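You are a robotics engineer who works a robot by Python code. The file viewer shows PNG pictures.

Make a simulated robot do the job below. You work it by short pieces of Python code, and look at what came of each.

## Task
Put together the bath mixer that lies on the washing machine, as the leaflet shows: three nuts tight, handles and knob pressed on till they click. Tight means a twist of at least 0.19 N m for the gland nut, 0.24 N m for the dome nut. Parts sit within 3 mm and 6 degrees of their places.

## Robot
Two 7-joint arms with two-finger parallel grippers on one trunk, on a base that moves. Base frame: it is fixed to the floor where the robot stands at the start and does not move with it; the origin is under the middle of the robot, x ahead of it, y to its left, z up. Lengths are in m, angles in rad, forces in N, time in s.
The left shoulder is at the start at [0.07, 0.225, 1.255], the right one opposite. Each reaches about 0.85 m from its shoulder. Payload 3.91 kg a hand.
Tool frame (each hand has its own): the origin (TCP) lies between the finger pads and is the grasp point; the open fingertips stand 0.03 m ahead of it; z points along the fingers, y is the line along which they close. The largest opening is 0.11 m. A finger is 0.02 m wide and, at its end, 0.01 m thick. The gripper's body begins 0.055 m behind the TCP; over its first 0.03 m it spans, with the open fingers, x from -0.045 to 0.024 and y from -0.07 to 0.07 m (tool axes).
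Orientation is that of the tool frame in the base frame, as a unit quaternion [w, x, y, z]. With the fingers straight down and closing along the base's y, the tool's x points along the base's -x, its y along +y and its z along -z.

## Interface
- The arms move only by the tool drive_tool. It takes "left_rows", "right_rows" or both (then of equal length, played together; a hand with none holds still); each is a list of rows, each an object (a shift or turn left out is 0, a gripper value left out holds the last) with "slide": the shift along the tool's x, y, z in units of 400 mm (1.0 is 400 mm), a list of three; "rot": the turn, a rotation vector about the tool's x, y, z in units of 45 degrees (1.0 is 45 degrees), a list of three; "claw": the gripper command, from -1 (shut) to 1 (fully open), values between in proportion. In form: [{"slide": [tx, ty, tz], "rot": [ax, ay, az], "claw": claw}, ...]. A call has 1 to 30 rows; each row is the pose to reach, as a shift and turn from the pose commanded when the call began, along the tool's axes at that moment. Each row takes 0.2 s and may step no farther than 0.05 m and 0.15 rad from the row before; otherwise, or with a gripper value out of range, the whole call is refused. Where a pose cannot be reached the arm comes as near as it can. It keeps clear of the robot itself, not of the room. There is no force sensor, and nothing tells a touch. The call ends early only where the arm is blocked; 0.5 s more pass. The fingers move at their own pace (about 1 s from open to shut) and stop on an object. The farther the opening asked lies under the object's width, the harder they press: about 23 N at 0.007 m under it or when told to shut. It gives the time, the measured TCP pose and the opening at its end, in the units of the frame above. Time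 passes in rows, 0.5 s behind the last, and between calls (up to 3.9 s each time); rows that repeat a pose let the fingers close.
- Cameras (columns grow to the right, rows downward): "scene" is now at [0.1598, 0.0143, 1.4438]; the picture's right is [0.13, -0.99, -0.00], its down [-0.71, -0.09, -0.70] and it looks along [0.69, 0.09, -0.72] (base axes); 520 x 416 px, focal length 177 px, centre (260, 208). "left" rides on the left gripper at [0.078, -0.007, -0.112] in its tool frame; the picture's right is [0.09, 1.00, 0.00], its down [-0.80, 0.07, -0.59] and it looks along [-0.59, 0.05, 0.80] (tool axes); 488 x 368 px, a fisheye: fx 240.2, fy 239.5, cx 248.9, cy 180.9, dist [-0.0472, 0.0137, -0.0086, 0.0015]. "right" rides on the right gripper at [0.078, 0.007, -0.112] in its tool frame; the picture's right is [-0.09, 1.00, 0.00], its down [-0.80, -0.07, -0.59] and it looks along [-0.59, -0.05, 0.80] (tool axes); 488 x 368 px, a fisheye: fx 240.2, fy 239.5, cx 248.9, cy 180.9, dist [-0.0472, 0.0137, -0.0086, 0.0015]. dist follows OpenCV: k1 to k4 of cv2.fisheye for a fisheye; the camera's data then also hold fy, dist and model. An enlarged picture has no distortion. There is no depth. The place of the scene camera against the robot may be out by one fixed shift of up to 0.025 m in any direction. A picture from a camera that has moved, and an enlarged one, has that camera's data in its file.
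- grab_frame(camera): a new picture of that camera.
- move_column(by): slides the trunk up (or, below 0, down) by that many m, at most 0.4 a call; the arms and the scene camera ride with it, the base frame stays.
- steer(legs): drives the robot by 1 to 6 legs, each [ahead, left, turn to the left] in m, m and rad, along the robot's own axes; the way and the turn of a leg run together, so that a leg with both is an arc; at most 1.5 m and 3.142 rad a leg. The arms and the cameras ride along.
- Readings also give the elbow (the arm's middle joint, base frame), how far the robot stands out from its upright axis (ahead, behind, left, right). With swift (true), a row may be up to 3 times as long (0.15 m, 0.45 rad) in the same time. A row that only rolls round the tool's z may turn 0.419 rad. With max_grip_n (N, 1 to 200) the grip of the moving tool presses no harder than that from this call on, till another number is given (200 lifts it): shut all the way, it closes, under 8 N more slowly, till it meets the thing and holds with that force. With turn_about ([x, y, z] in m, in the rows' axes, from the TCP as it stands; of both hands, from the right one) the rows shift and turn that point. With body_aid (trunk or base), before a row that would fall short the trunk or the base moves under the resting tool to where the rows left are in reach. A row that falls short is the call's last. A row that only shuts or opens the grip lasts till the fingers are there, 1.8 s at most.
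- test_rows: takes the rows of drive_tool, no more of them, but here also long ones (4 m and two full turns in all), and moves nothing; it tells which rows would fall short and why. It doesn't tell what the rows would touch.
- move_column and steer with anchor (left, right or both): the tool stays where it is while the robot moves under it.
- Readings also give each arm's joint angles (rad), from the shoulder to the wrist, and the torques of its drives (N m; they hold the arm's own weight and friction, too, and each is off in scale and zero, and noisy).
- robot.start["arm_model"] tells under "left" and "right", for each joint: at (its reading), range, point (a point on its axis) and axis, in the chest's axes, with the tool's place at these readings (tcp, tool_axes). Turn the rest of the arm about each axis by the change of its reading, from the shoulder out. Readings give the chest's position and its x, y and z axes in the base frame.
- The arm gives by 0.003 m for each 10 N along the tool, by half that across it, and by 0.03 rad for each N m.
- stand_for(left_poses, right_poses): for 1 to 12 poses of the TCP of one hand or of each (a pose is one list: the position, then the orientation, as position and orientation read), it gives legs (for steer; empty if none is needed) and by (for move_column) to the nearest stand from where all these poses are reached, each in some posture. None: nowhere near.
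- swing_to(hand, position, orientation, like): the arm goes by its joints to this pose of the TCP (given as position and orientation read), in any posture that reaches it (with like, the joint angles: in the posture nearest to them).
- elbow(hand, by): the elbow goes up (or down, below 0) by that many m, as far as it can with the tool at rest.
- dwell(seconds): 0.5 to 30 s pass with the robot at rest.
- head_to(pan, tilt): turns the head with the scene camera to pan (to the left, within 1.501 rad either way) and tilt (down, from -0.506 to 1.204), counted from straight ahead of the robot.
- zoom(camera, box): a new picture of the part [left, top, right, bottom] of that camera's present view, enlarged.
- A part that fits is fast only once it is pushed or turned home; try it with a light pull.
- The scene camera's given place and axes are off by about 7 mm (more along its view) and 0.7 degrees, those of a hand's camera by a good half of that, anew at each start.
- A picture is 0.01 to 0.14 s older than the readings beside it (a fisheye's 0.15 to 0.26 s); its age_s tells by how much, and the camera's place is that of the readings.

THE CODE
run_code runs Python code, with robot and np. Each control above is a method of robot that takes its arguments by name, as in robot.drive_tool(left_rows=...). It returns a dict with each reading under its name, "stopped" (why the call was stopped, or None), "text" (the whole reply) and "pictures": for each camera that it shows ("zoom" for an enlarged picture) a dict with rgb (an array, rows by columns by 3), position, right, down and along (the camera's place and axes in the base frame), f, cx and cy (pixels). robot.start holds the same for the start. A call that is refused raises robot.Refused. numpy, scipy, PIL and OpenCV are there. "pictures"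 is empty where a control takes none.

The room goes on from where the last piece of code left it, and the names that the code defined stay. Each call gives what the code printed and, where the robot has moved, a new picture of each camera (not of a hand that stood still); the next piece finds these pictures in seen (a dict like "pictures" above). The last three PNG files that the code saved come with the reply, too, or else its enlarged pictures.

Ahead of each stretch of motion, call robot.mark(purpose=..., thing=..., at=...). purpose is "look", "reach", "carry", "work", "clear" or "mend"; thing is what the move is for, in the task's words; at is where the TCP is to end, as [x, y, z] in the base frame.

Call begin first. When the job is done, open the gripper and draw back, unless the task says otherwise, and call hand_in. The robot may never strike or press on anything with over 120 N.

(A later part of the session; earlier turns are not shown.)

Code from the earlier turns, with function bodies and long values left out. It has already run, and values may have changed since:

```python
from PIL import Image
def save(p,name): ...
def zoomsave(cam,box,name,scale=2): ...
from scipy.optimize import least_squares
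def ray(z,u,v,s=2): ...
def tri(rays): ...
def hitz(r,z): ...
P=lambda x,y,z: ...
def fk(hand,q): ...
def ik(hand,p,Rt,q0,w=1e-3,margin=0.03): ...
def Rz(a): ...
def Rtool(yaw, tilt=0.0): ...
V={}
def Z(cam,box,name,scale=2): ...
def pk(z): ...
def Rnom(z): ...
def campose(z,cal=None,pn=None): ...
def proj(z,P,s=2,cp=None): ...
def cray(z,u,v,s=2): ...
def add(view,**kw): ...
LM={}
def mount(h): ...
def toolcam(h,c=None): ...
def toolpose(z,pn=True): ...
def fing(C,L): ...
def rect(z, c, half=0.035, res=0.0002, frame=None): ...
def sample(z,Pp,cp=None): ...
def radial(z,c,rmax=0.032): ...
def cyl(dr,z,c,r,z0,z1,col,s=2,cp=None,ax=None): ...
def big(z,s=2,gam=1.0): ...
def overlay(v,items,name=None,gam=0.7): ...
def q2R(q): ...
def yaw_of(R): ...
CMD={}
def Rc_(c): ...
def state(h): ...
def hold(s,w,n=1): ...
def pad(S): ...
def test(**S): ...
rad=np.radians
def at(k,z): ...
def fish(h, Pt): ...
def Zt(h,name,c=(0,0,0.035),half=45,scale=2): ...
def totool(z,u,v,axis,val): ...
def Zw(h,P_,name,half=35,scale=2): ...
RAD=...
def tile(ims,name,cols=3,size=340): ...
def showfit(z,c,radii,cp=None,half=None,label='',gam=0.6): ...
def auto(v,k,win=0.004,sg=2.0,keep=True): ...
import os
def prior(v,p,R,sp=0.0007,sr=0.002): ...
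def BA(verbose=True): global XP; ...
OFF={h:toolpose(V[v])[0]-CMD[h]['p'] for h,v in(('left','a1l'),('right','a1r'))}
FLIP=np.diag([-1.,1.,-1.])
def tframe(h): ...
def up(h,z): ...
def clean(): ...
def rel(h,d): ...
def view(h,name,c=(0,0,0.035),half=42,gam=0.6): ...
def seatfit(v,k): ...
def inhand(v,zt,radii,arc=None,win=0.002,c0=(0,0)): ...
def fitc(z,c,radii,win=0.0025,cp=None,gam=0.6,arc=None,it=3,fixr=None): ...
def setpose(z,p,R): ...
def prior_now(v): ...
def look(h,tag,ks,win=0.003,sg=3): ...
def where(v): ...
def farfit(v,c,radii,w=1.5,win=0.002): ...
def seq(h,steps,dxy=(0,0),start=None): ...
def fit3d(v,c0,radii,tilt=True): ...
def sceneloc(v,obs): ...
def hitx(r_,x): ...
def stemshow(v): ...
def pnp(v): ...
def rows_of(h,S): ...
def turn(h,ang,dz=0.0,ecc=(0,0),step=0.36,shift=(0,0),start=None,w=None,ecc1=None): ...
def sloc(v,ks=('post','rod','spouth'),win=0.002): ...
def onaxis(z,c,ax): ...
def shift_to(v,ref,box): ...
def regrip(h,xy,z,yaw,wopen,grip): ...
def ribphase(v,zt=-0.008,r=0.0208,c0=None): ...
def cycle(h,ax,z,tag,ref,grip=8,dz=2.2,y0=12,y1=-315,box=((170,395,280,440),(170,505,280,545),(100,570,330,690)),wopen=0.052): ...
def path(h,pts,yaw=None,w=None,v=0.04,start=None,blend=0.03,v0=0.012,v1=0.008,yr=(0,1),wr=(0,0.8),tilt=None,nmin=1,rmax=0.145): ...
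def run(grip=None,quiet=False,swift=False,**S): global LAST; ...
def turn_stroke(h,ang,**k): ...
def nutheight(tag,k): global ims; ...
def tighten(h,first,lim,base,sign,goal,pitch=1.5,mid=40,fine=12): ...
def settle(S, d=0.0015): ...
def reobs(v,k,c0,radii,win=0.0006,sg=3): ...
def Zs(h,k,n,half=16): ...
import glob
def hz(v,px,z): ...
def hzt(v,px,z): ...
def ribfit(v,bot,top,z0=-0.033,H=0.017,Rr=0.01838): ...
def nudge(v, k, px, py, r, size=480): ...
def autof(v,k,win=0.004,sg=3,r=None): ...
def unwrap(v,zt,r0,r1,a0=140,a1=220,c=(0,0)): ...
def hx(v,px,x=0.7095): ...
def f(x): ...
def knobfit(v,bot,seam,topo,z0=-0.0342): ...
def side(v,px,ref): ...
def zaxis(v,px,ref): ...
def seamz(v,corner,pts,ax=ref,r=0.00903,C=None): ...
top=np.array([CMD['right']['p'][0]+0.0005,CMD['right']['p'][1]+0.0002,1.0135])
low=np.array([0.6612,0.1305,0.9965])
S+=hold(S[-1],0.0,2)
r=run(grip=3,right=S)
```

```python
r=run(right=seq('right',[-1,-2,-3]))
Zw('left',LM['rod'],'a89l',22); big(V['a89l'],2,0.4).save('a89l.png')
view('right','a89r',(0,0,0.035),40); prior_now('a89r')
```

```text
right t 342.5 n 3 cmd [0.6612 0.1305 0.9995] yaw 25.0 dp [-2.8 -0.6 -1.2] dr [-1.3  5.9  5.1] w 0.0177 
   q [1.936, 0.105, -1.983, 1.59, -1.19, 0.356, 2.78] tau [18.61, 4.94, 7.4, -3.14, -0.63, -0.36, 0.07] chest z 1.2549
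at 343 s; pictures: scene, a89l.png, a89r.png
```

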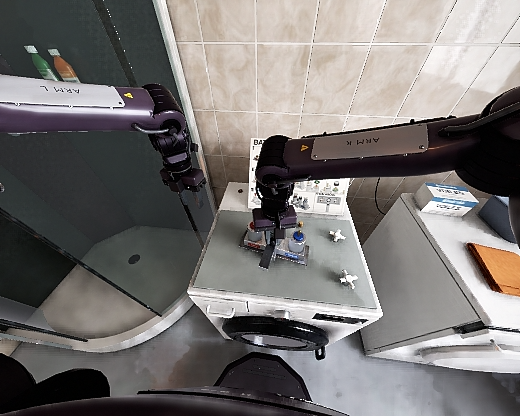

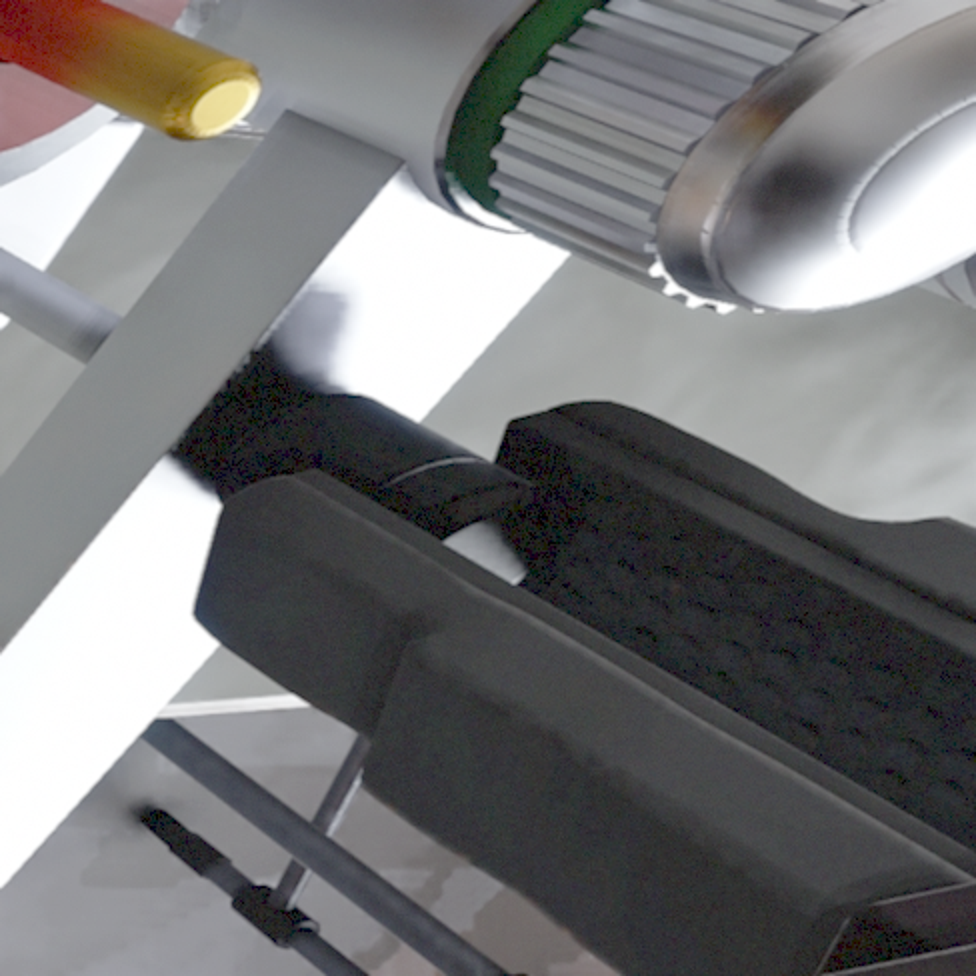

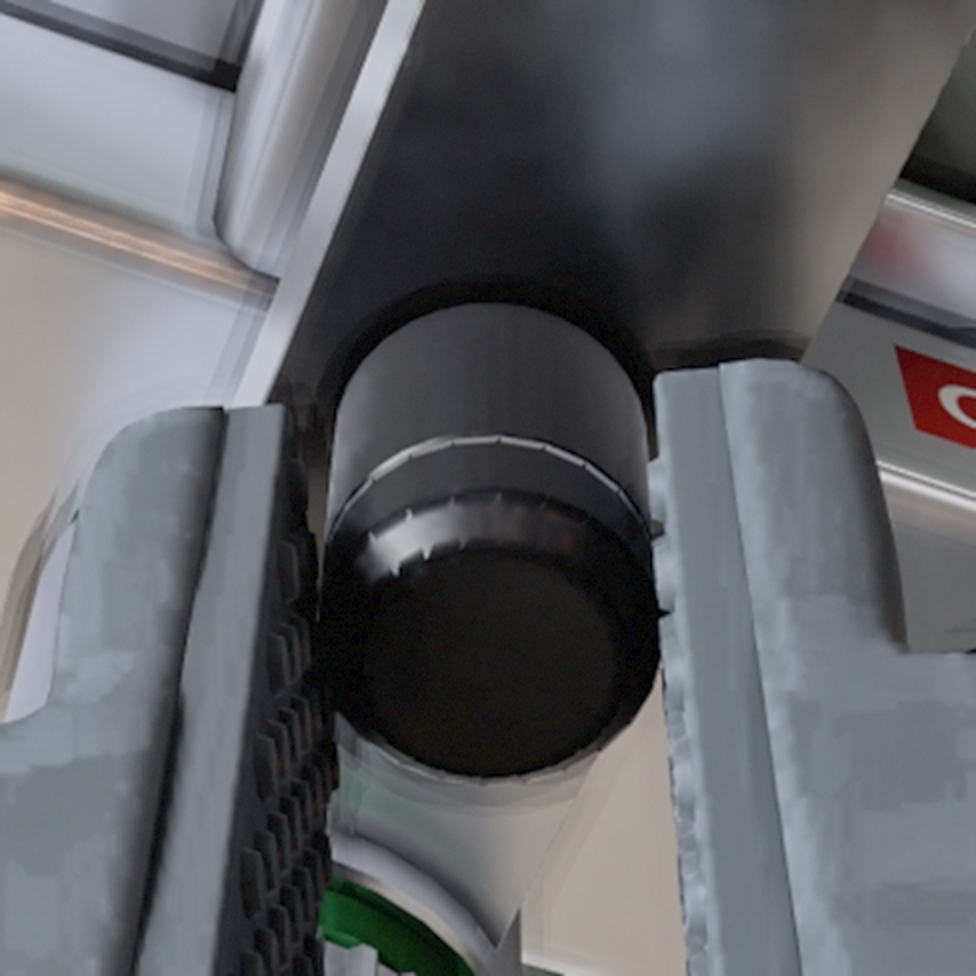

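```python
for n in glob.glob('*.png'): os.remove(n)
S=hold(seq('right',[2.5])[0],0.03); S+=hold(S[-1],0.03)
p0=CMD['right']['p']
tgt=np.array([LM['h1'][0],LM['h1'][1],0.932])-OFF['right']
S2=path('right',[[p0[0],p0[1],1.04],[0.65,-0.03,1.03],[tgt[0],tgt[1],0.99],tgt],yaw=rad(71.5),w=0.060,start=S[-1],yr=(0.2,0.9),wr=(0.25,0.8))
S=settle(S+S2); print(len(S)); test(right=S); print(np.round(np.array(S)[:,:5],3))
robot.mark(purpose='reach',thing='first handle',at=list(tgt))
r=run(grip=12,right=S)
view('right','a90r',(0,0,0.04),75); prior_now('a90r')
Zw('left',LM['rod'],'a90l',22); big(V['a90l'],2,0.4).save('a90l.png')
```

```text
15
every row is in reach
[[ 0.661  0.13   0.997  0.436  0.03 ]
 [ 0.661  0.13   0.997  0.436  0.03 ]
 [ 0.661  0.13   1.008  0.436  0.03 ]
 [ 0.661  0.124  1.031  0.436  0.03 ]
 [ 0.658  0.089  1.037  0.471  0.03 ]
 [ 0.656  0.052  1.035  0.552  0.035]
 [ 0.653  0.015  1.033  0.654  0.039]
 [ 0.651 -0.022  1.029  0.77   0.044]
 [ 0.65  -0.057  1.018  0.89   0.048]
 [ 0.651 -0.091  1.003  1.007  0.053]
 [ 0.651 -0.115  0.98   1.113  0.057]
 [ 0.651 -0.119  0.955  1.199  0.06 ]
 [ 0.651 -0.119  0.939  1.248  0.06 ]
 [ 0.651 -0.119  0.933  1.248  0.06 ]
 [ 0.651 -0.119  0.931  1.248  0.06 ]]
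right t 346.9 n 15 cmd [ 0.6514 -0.1185  0.9311] yaw 71.5 dp [-1.1 -1.6  1.8] dr [ 0.5  2.8 -0.9] w 0.0602 
   q [1.906, 0.881, -2.189, 2.042, -1.159, 0.03, 1.595] tau [13.25, -1.38, 7.57, -0.77, 0.01, -0.26, 0.13] chest z 1.2544
at 347 s; pictures: scene, right, a90r.png, a90l.png
```

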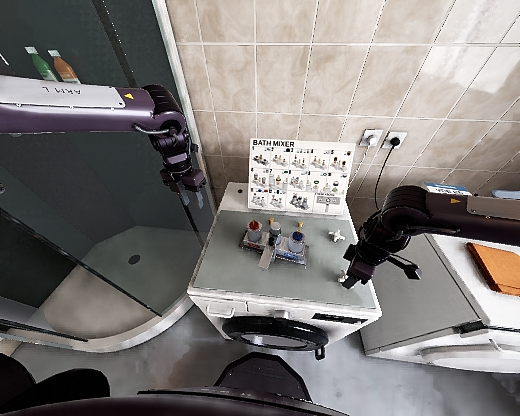

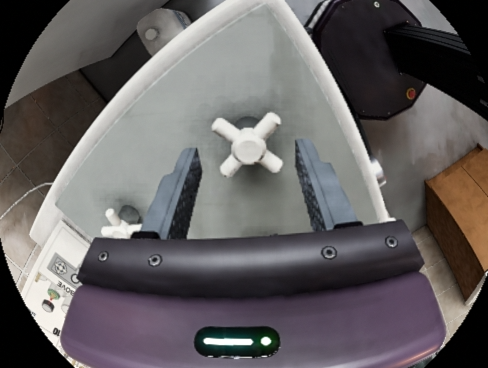

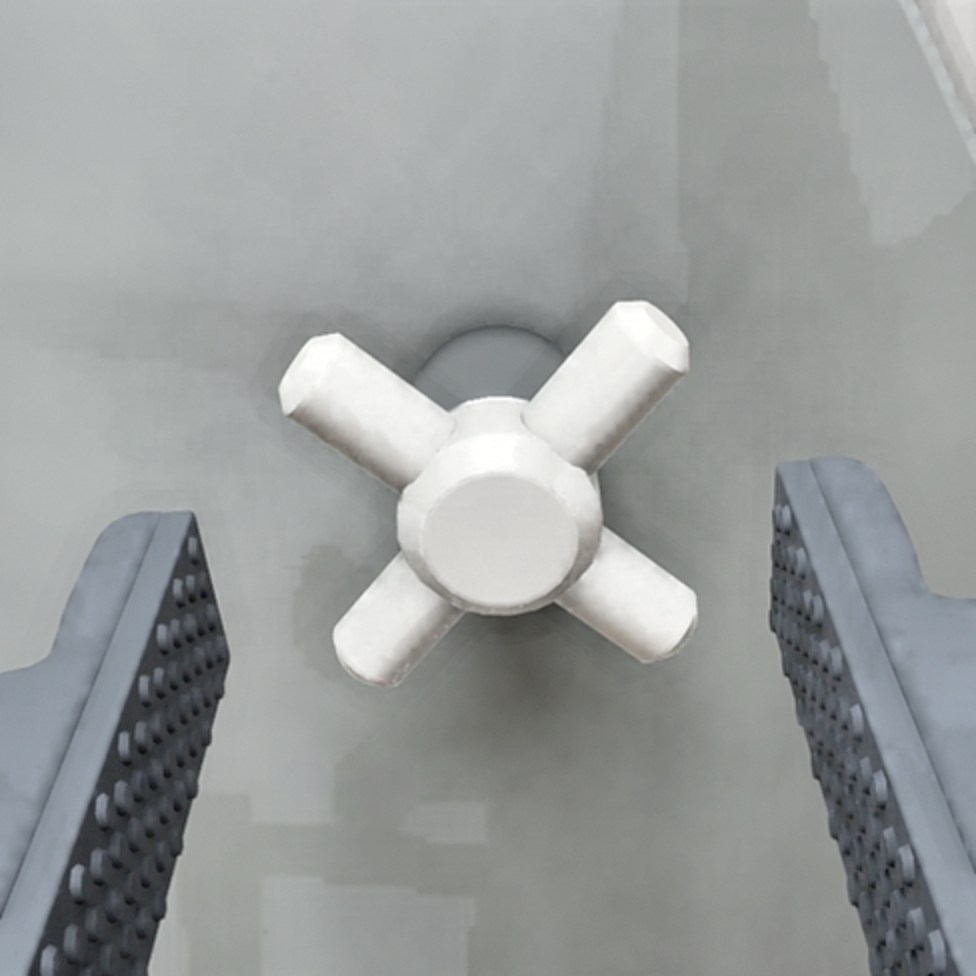

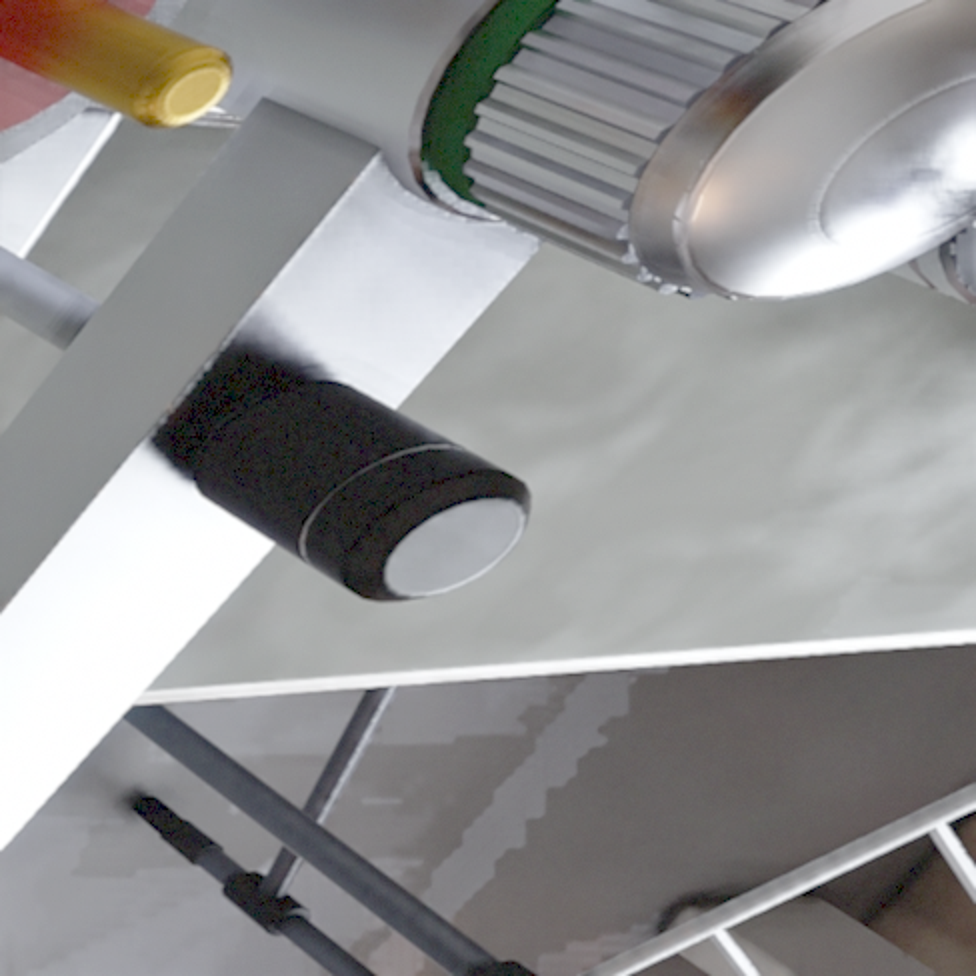

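```python
ims=[auto('a90r','h1',win=0.003)]
p,R=pnp('a90r')
c,rr,e=fitc(V['a90r'],LM['h1'],RAD['h1'],0.002); print(c,(c-p)*1e3,rr)
def armang(v,edges,z):
    # edges: pairs of pixels along the arms' outlines
    out=[]
    for a,b in edges:
        A,B=hz(v,a,z),hz(v,b,z); out.append(np.degrees(np.arctan2(*(B-A)[[1,0]]))%90)
    return np.round(out,1)
def bar(v,pts,z):
    # two outlines through opposite arms
    return armang(v,pts,z)
print(bar('a90r',[((338,335),(696,592)),((288,416),(645,663)),((614,303),(334,630)),((688,372),(399,685))],0.886))
a=rect(V['a90r'],[c[0],c[1],0.886],0.04,0.0001); Image.fromarray(a).save('hr.png')
```

```text
a90r h1 d [-0.35  1.36  0.  ] dia [17.82] err 0.07
  pnp [-0.5 -0.5] sd [0.36 0.41 0.54 1.71 1.76 1.73]
a90r tcp [ 0.6502 -0.1209  0.932 ] z axis [-0.0007  0.     -1.    ] yaw 71.46 off [-1.2  -2.35  0.88]
[ 0.6495 -0.1195  0.8952] [ -0.7563   1.3314 -36.8315] [0.0089]
[28.1 27.6 28.1 27.9]
at 347 s; pictures: hr.png
```

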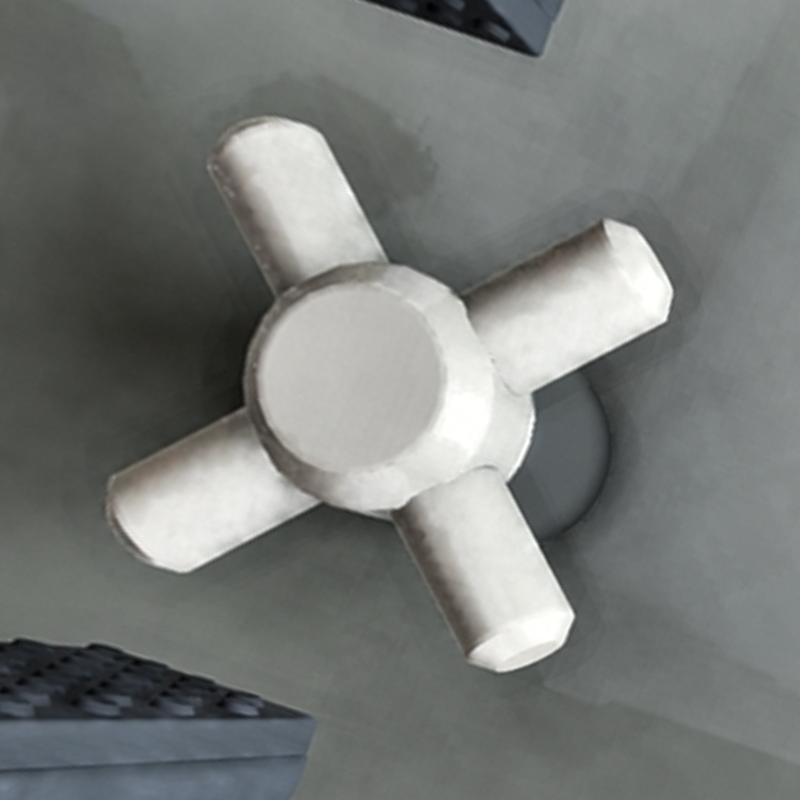

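```python
for n in glob.glob('*.png'): os.remove(n)
dz=(CMD['right']['p'][2]-0.9036)*1e3; d=(-0.7,1.0)
robot.mark(purpose='reach',thing='first handle',at=list(rel('right',[d[0],d[1],-dz])))
S=path('right',[rel('right',[d[0],d[1],-6]),rel('right',[d[0],d[1],-dz])],yaw=rad(72.9),w=0.050,v=0.02,v0=0.008,v1=0.004,yr=(0,0.5))
S+=hold(S[-1],0.0,2)
r=run(grip=14,right=S)
view('right','a91r',(0,0,0.02),75); prior_now('a91r')
```

```text
right t 349.3 n 6 cmd [ 0.6507 -0.1175  0.9036] yaw 72.9 dp [-2.7 -1.6  1.6] dr [ 1.6  1.2 -2.5] w 0.0343 
   q [1.826, 0.869, -2.185, 2.009, -1.121, -0.023, 1.555] tau [14.08, -0.24, 7.51, -0.18, -0.07, -0.16, 0.12] chest z 1.2548
at 349 s; pictures: scene, right, a91r.png
```

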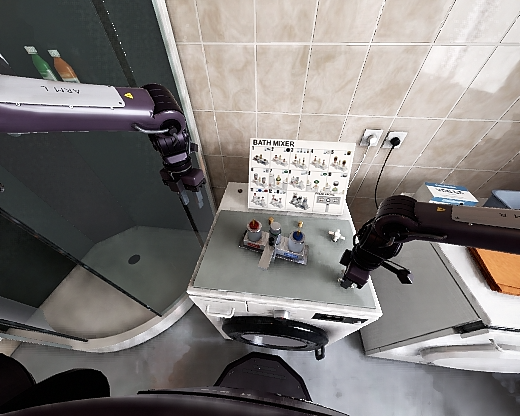

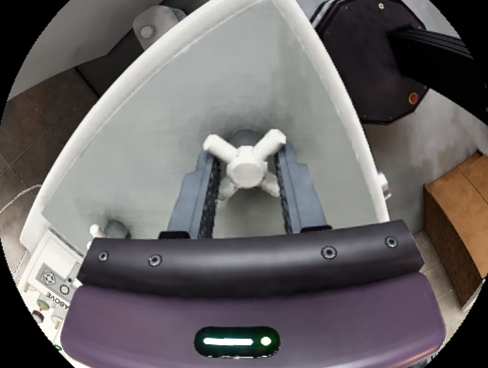

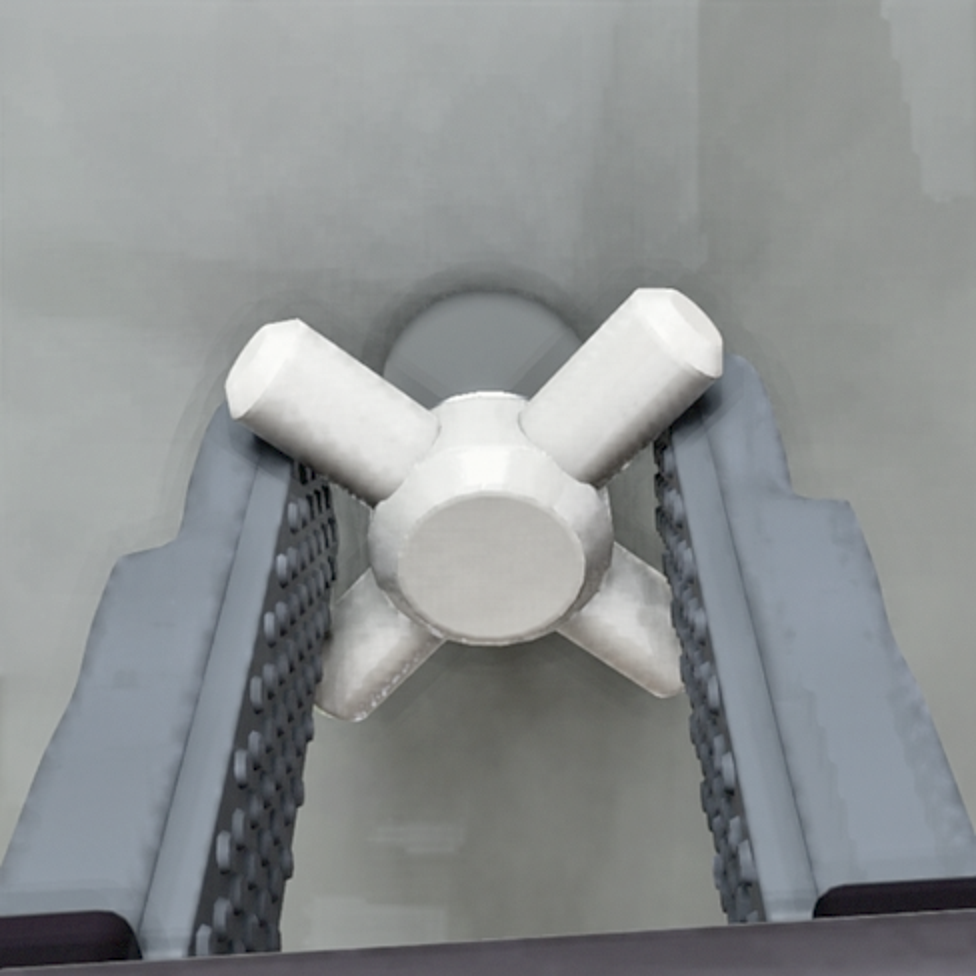

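```python
ims=[]; inhand('a91r',-0.0093,[0.0089])
def armt(v,edges,z=-0.017):
    out=[]
    for a,b in edges:
        A,B=hzt(v,a,z),hzt(v,b,z); out.append(np.degrees(np.arctan2(*(B-A)[[1,0]]))%90)
    return np.round(out,1)
print(armt('a91r',[((298,320),(662,575)),((236,420),(668,696)),((638,290),(335,600)),((718,377),(360,720))]))
def circt(v,pts,z,r=None):
    Q=np.array([hzt(v,p,z)[:2] for p in pts])
    s=least_squares(lambda x:np.linalg.norm(Q-x[:2],axis=1)-(r or x[2]),[0,0,0.012],x_scale=1e-3); print('circle',np.round(s.x*1e3,2),np.round(s.fun*1e3,2)); return s.x
bp=[(485,292),(440,301),(530,301),(405,327),(565,325),(385,370)]
circt('a91r',bp,-0.0447); circt('a91r',bp,-0.0447,0.012)
p0=CMD['right']['p']
tgt=np.array([0.7107,0.2056,1.0375])
S=settle(path('right',[[p0[0],p0[1],0.99],[0.67,0.02,1.065],[tgt[0],tgt[1],1.062],tgt],yaw=rad(45),yr=(0.2,0.85)))
print(np.round(np.array(S)[:,:3],3)); test(right=S)
```

```text
in hand [ 0.8386  0.0465 -9.3   ] [18.2129] 0.12
[45.6 46.4 44.4 44.7]
circle [-0.15 -0.4  11.83] [-0.03  0.04 -0.03  0.01  0.02 -0.02]
circle [ 0.06 -0.37 12.  ] [ 0.    0.08 -0.03  0.01 -0.05 -0.09]
[[ 0.651 -0.118  0.915]
 [ 0.651 -0.118  0.941]
 [ 0.651 -0.114  0.98 ]
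 [ 0.655 -0.086  1.007]
 [ 0.66  -0.052  1.026]
 [ 0.665 -0.017  1.045]
 [ 0.67   0.018  1.061]
 [ 0.678  0.056  1.064]
 [ 0.686  0.095  1.064]
 [ 0.695  0.133  1.063]
 [ 0.703  0.169  1.063]
 [ 0.708  0.194  1.059]
 [ 0.71   0.205  1.045]
 [ 0.711  0.205  1.039]
 [ 0.711  0.206  1.038]]
every row is in reach
at 349 s; pictures: scene
```

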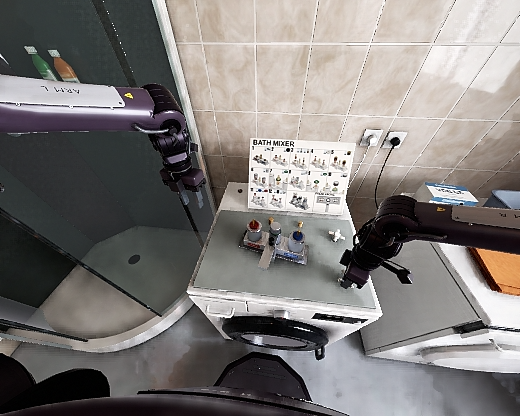

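```python
robot.mark(purpose='carry',thing='first handle',at=list(tgt))
r=run(right=S)
view('right','a92r',(0,0,0.045),60); prior_now('a92r')
Zw('scene',LM['stH']+[0,0,0.005],'a92s',20)
Zw('left',LM['stH']+[0,0,0.005],'a92l',34); big(V['a92l'],2,0.5).save('a92l.png')
```

```text
right t 353.4 n 15 cmd [0.7107 0.2056 1.0375] yaw 45.0 dp [-1.7 -1.   1.3] dr [-4.5  0.3  3.1] w 0.034 
   q [1.953, -0.206, -2.037, 1.079, -1.262, 0.581, 2.238] tau [18.73, 5.21, 5.74, -4.64, -0.08, -0.1, 0.04] chest z 1.255
at 353 s; pictures: scene, right, a92r.png, a92s.png, a92l.png
```

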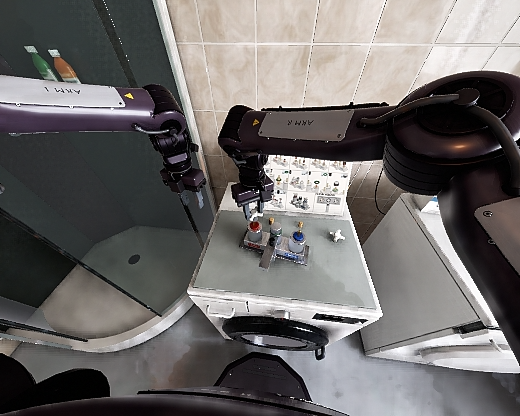

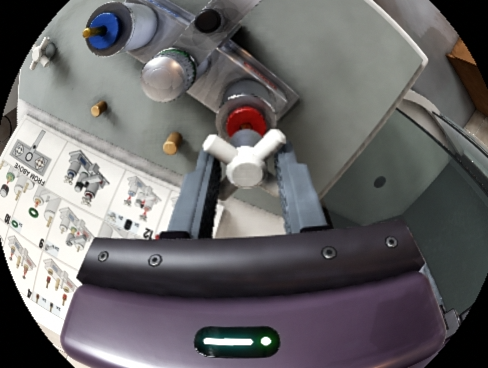

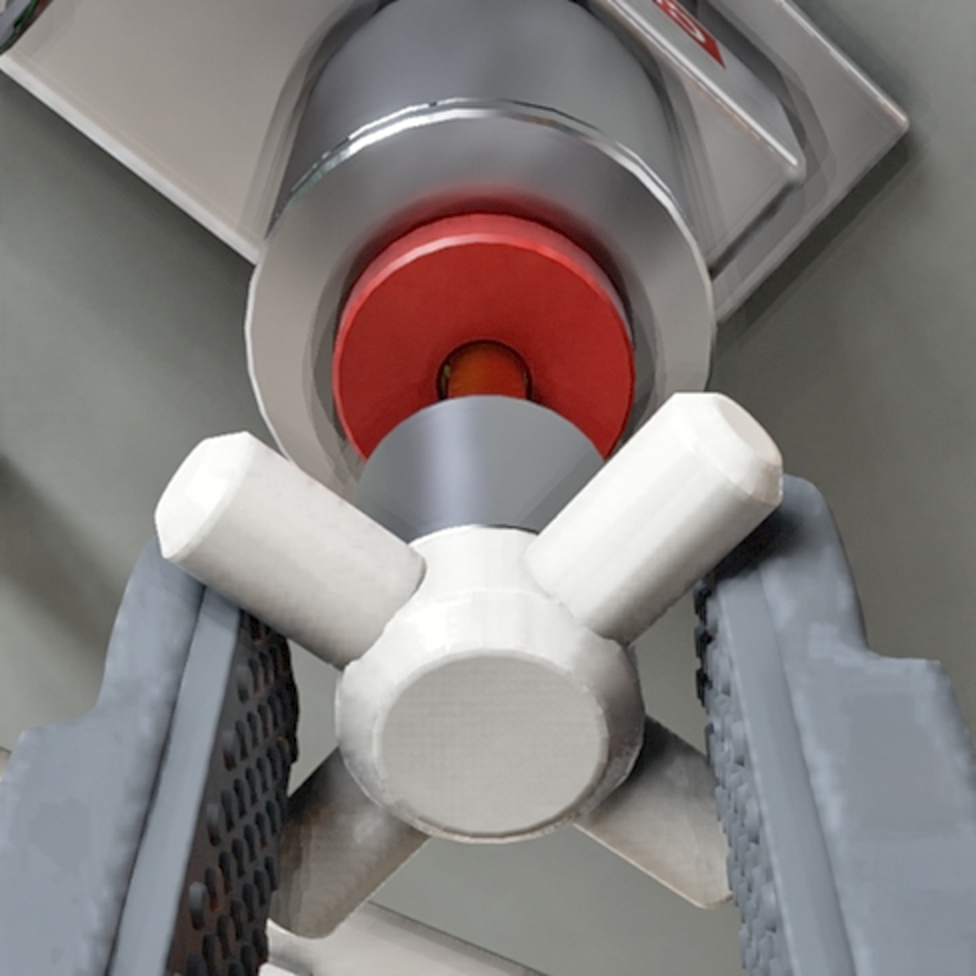

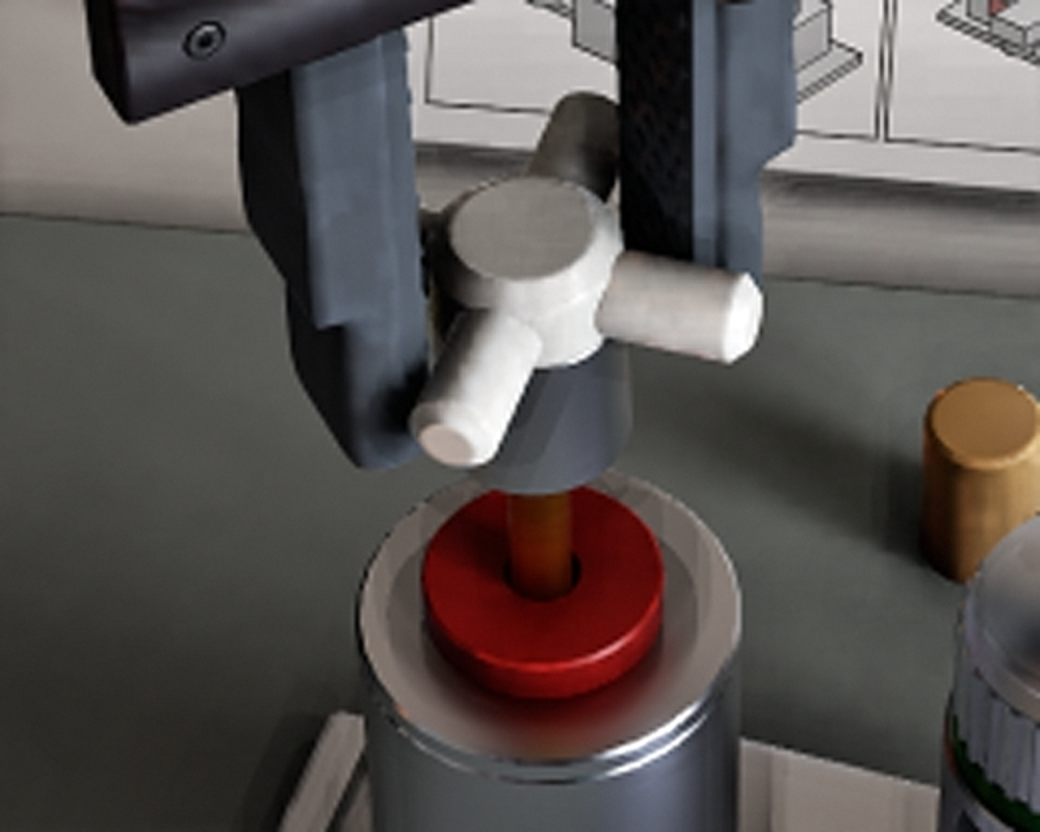

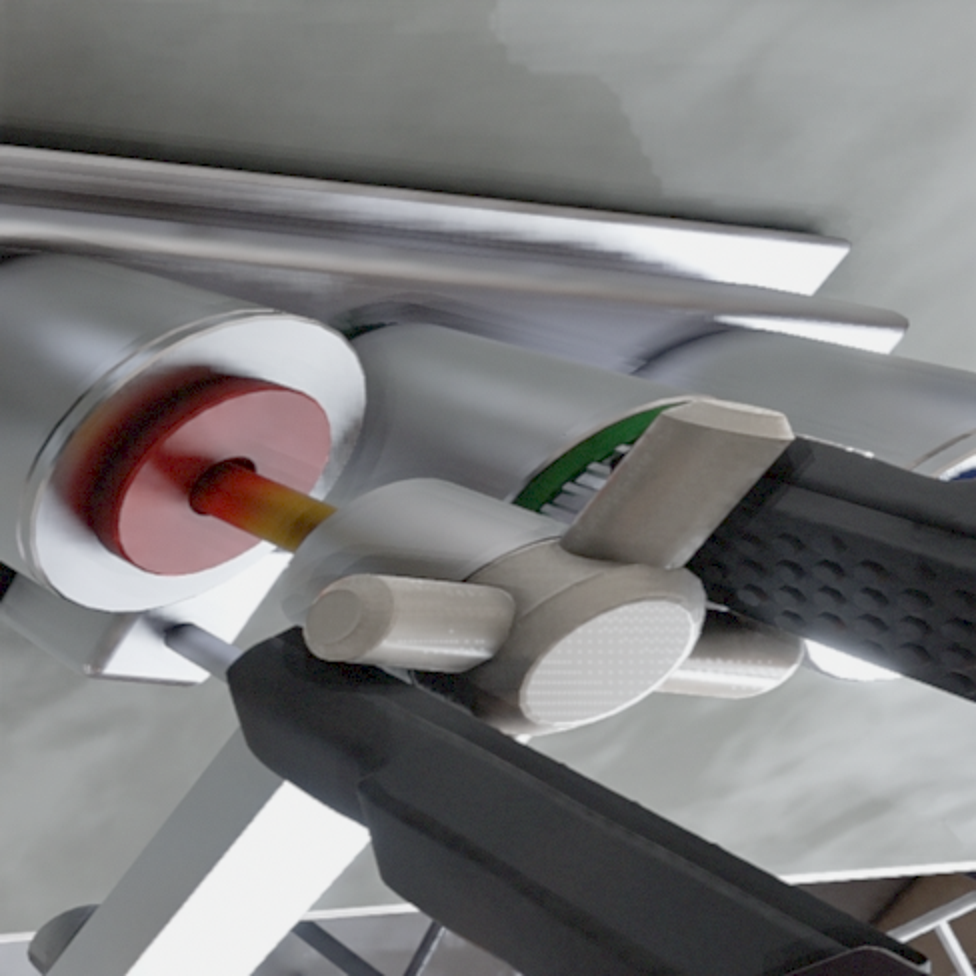

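```python
st=np.array([0.7092,0.2041,0.98])
print('left: stem',[round(side('a92l',p,st)[0],2) for p in [(252,476),(335,508),(208,514),(295,550)]],'base edge',[round(side('a92l',p,st)[0],2) for p in [(440,481),(480,494)]],'top',side('a92l',(611,662),st))
print('scene: stem',[round(side('a92s',p,st)[0],2) for p in [(510,500),(573,500),(511,575),(574,575)]],'base edge',round(side('a92s',(632,410),st)[0],2),'top',side('a92s',(522,229),st))
ims=[]; inhand('a92r',-0.0093,[0.0089])
x=circt('a92r',[(484,395),(440,401),(530,401),(400,422),(570,420),(370,456),(603,458)],-0.0447)
c,rr,e=fitc(V['a92r'],[0.7092,0.2041,0.9635],[0.0159],0.002,arc=(rad(120),rad(330))); p,R=toolpose(V['a92r']); b=p+R@FLIP@np.array([x[0],x[1],-0.0447]); print(c,b,(b-c)*1e3)
print('right: stem',[round(side('a92r',p_,b)[0],2) for p_ in [(449,392),(528,392)]],side('a92r',(488,392),b))
```

```text
left: stem [np.float64(2.97), np.float64(3.37), np.float64(-4.28), np.float64(-3.65)] base edge [np.float64(11.17), np.float64(11.38)] top (np.float64(-0.16875003782109774), array([ 0.9676, -0.2524]))
scene: stem [np.float64(3.36), np.float64(-4.74), np.float64(3.68), np.float64(-4.56)] base edge -12.52 top (np.float64(0.41545582298269806), array([-0.3512,  0.9363]))
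in hand [ 0.5229  0.1484 -9.3   ] [17.8229] 0.09
circle [-0.16 -0.22 12.12] [-0.09  0.04 -0.01  0.03  0.08 -0.02 -0.03]
[0.7099 0.2048 0.9635] [0.7089 0.2042 0.9939] [-1.0118 -0.5414 30.36  ]
right: stem [np.float64(-3.98), np.float64(4.24)] (np.float64(0.07681050817829457), array([-0.6335,  0.7737]))
at 353 s; pictures: none, as the robot has not moved
```

```python
for n in glob.glob('*.png'): os.remove(n)
robot.mark(purpose='carry',thing='first handle',at=list(rel('right',[0.55,0.3,-29])))
r=run(grip=200,right=seq('right',[2,5,8,11],(0.55,0.3)))
dpz=(r['right_position'][2]-CMD['right']['p'][2])*1e3
if dpz<2.7 and r['right_joint torques'][0]>17:
    r=run(right=seq('right',[4,9,13,15.5,17]))
view('right','a93r',(0,0,0.03),60); prior_now('a93r')
Zw('left',LM['stH']+[0,0,-0.01],'a93l',34); big(V['a93l'],2,0.5).save('a93l.png')
Zw('scene',LM['stH']+[0,0,-0.01],'a93s',16)
```

```text
right t 354.6 n 4 cmd [0.7113 0.2059 1.0265] yaw 45.0 dp [-2.9 -1.   1. ] dr [-5.2  2.2  3.1] w 0.0338 
   q [1.946, -0.215, -2.065, 1.082, -1.229, 0.586, 2.258] tau [18.23, 5.38, 6.32, -4.75, 0.04, -0.2, 0.15] chest z 1.2542
right t 355.7 n 5 cmd [0.7113 0.2059 1.0095] yaw 45.0 dp [-1.6 -2.1 -0.2] dr [-5.2  2.2  3.1] w 0.0338 
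   q [1.911, -0.213, -2.072, 1.084, -1.21, 0.557, 2.264] tau [18.69, 4.89, 5.87, -4.92, -0.01, -0.23, 0.15] chest z 1.2542
at 356 s; pictures: scene, right, a93r.png, a93l.png, a93s.png
```

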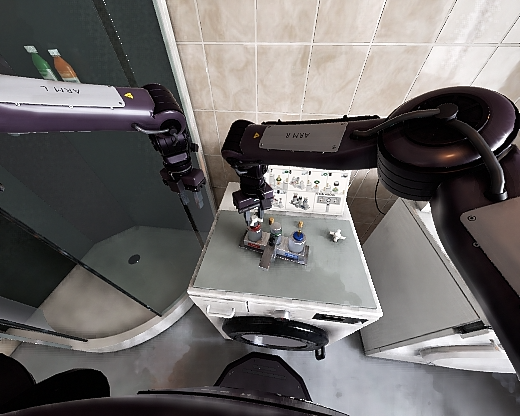

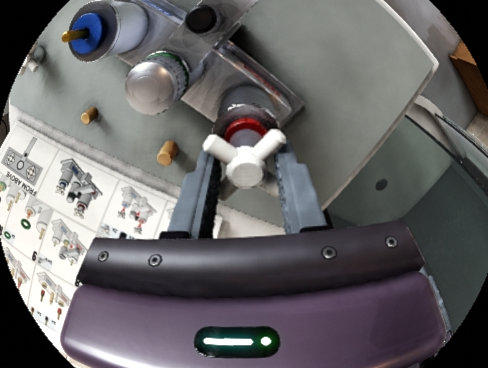

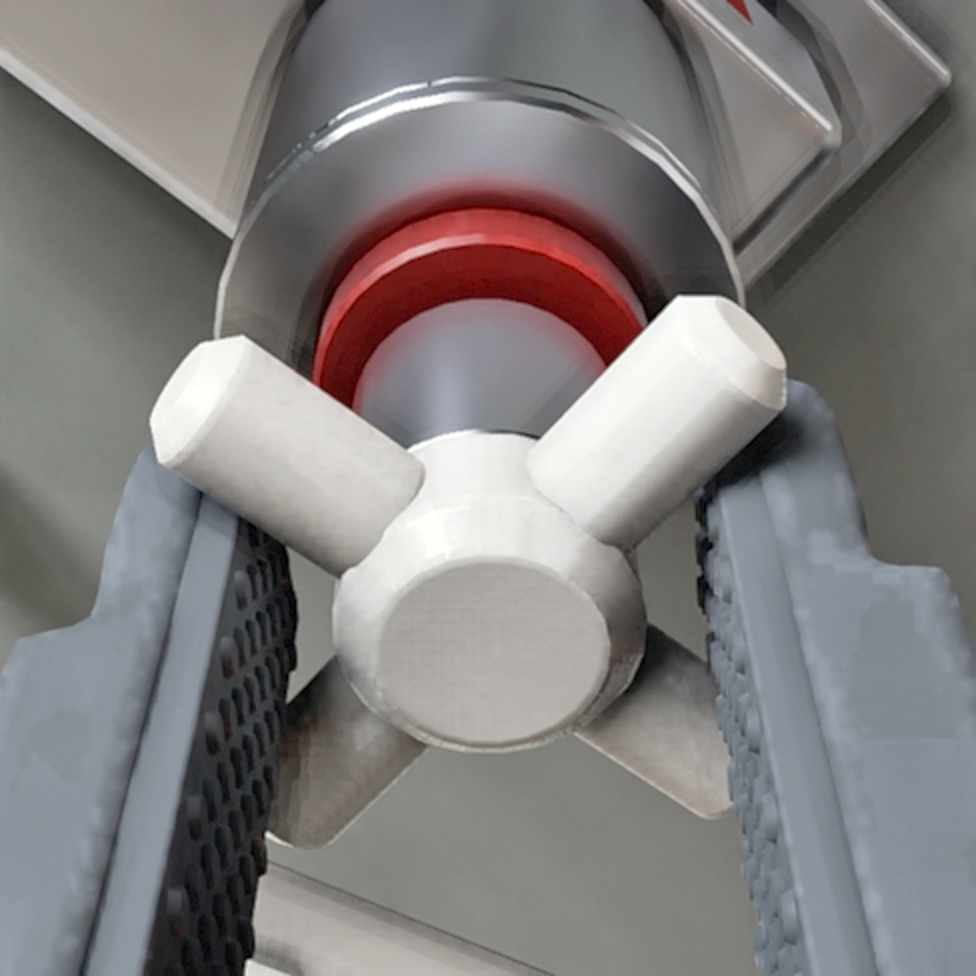

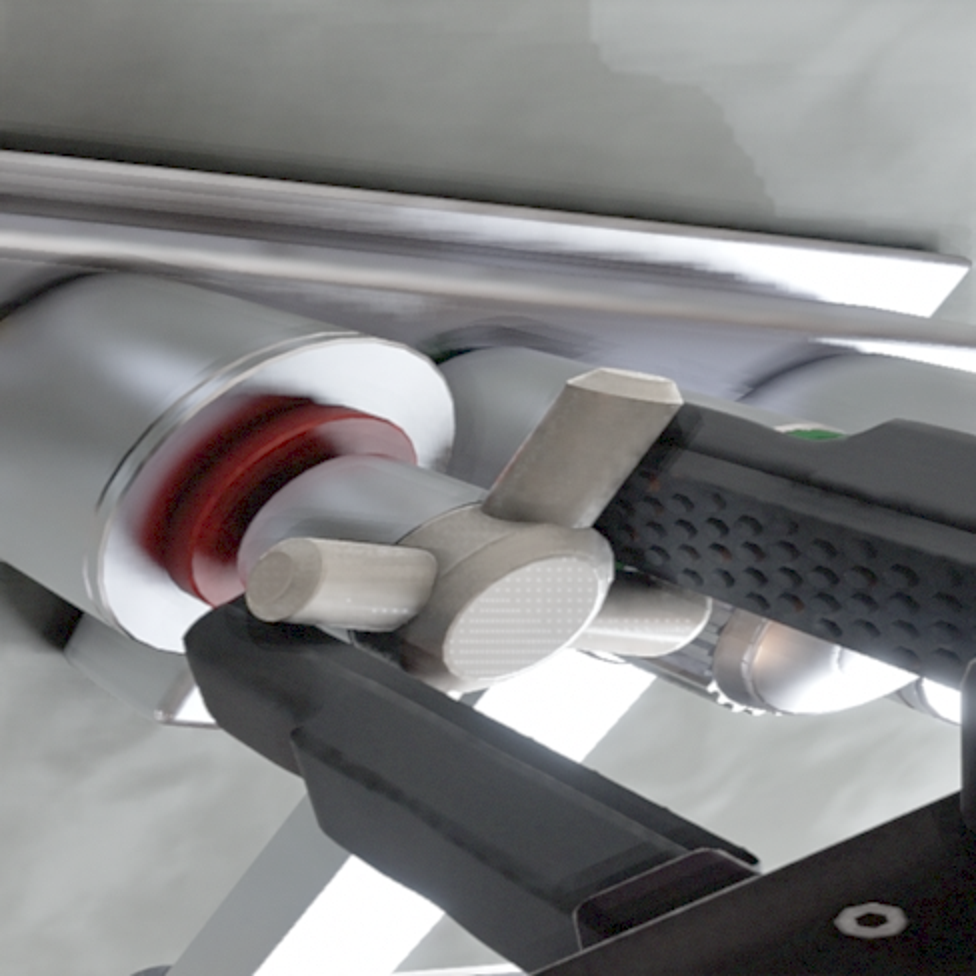

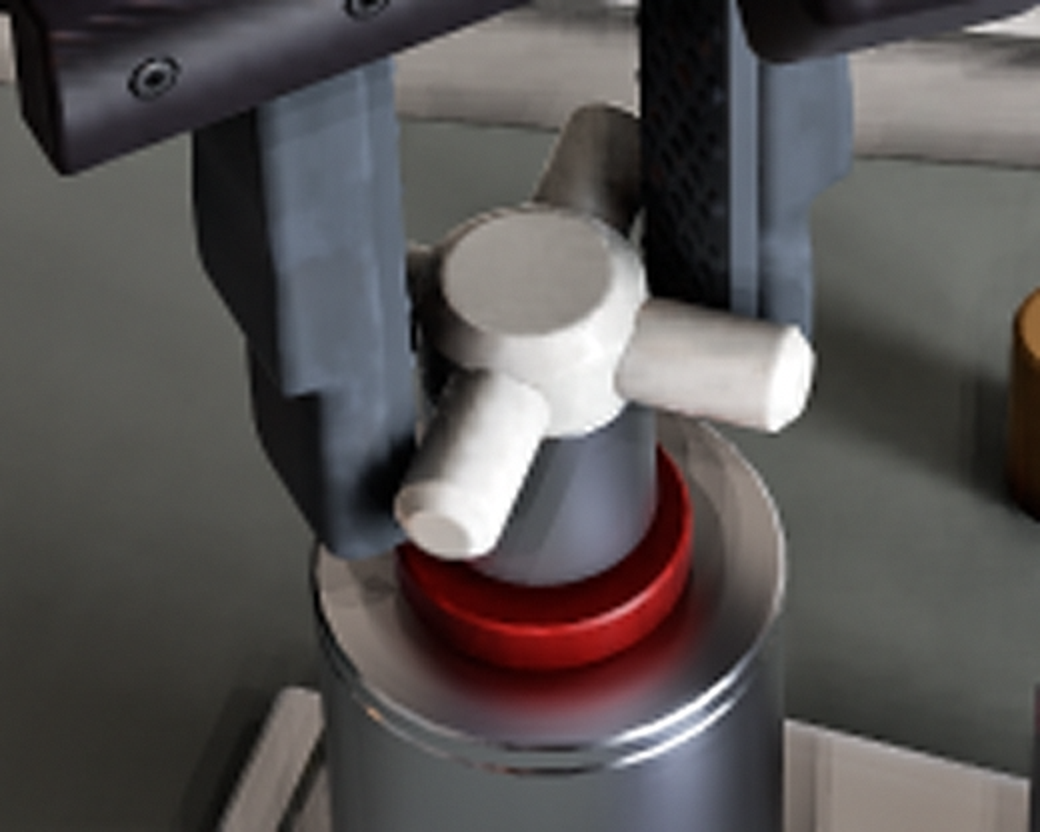

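```python
robot.mark(purpose='work',thing='first handle',at=list(rel('right',[0,0,-2.5])))
r=run(right=seq('right',[2,4,6,8,9.5,10.3]))
print('z',r['right_position'][2])
view('right','a94r',(0,0,0.03),60); prior_now('a94r')
Zw('left',LM['stH']+[0,0,-0.01],'a94l',34); big(V['a94l'],2,0.5).save('a94l.png')
Zw('scene',LM['stH']+[0,0,-0.01],'a94s',16)
```

```text
right t 357.0 n 6 cmd [0.7113 0.2059 0.9992] yaw 45.0 dp [-3.9  0.   9.7] dr [1.8 0.8 0.5] w 0.0337 
   q [1.901, -0.213, -2.072, 1.075, -1.204, 0.552, 2.262] tau [10.03, 2.39, 1.98, -1.86, -0.15, -0.33, 0.08] chest z 1.2547
z 1.0089
at 357 s; pictures: scene, a94r.png, a94l.png, a94s.png
```

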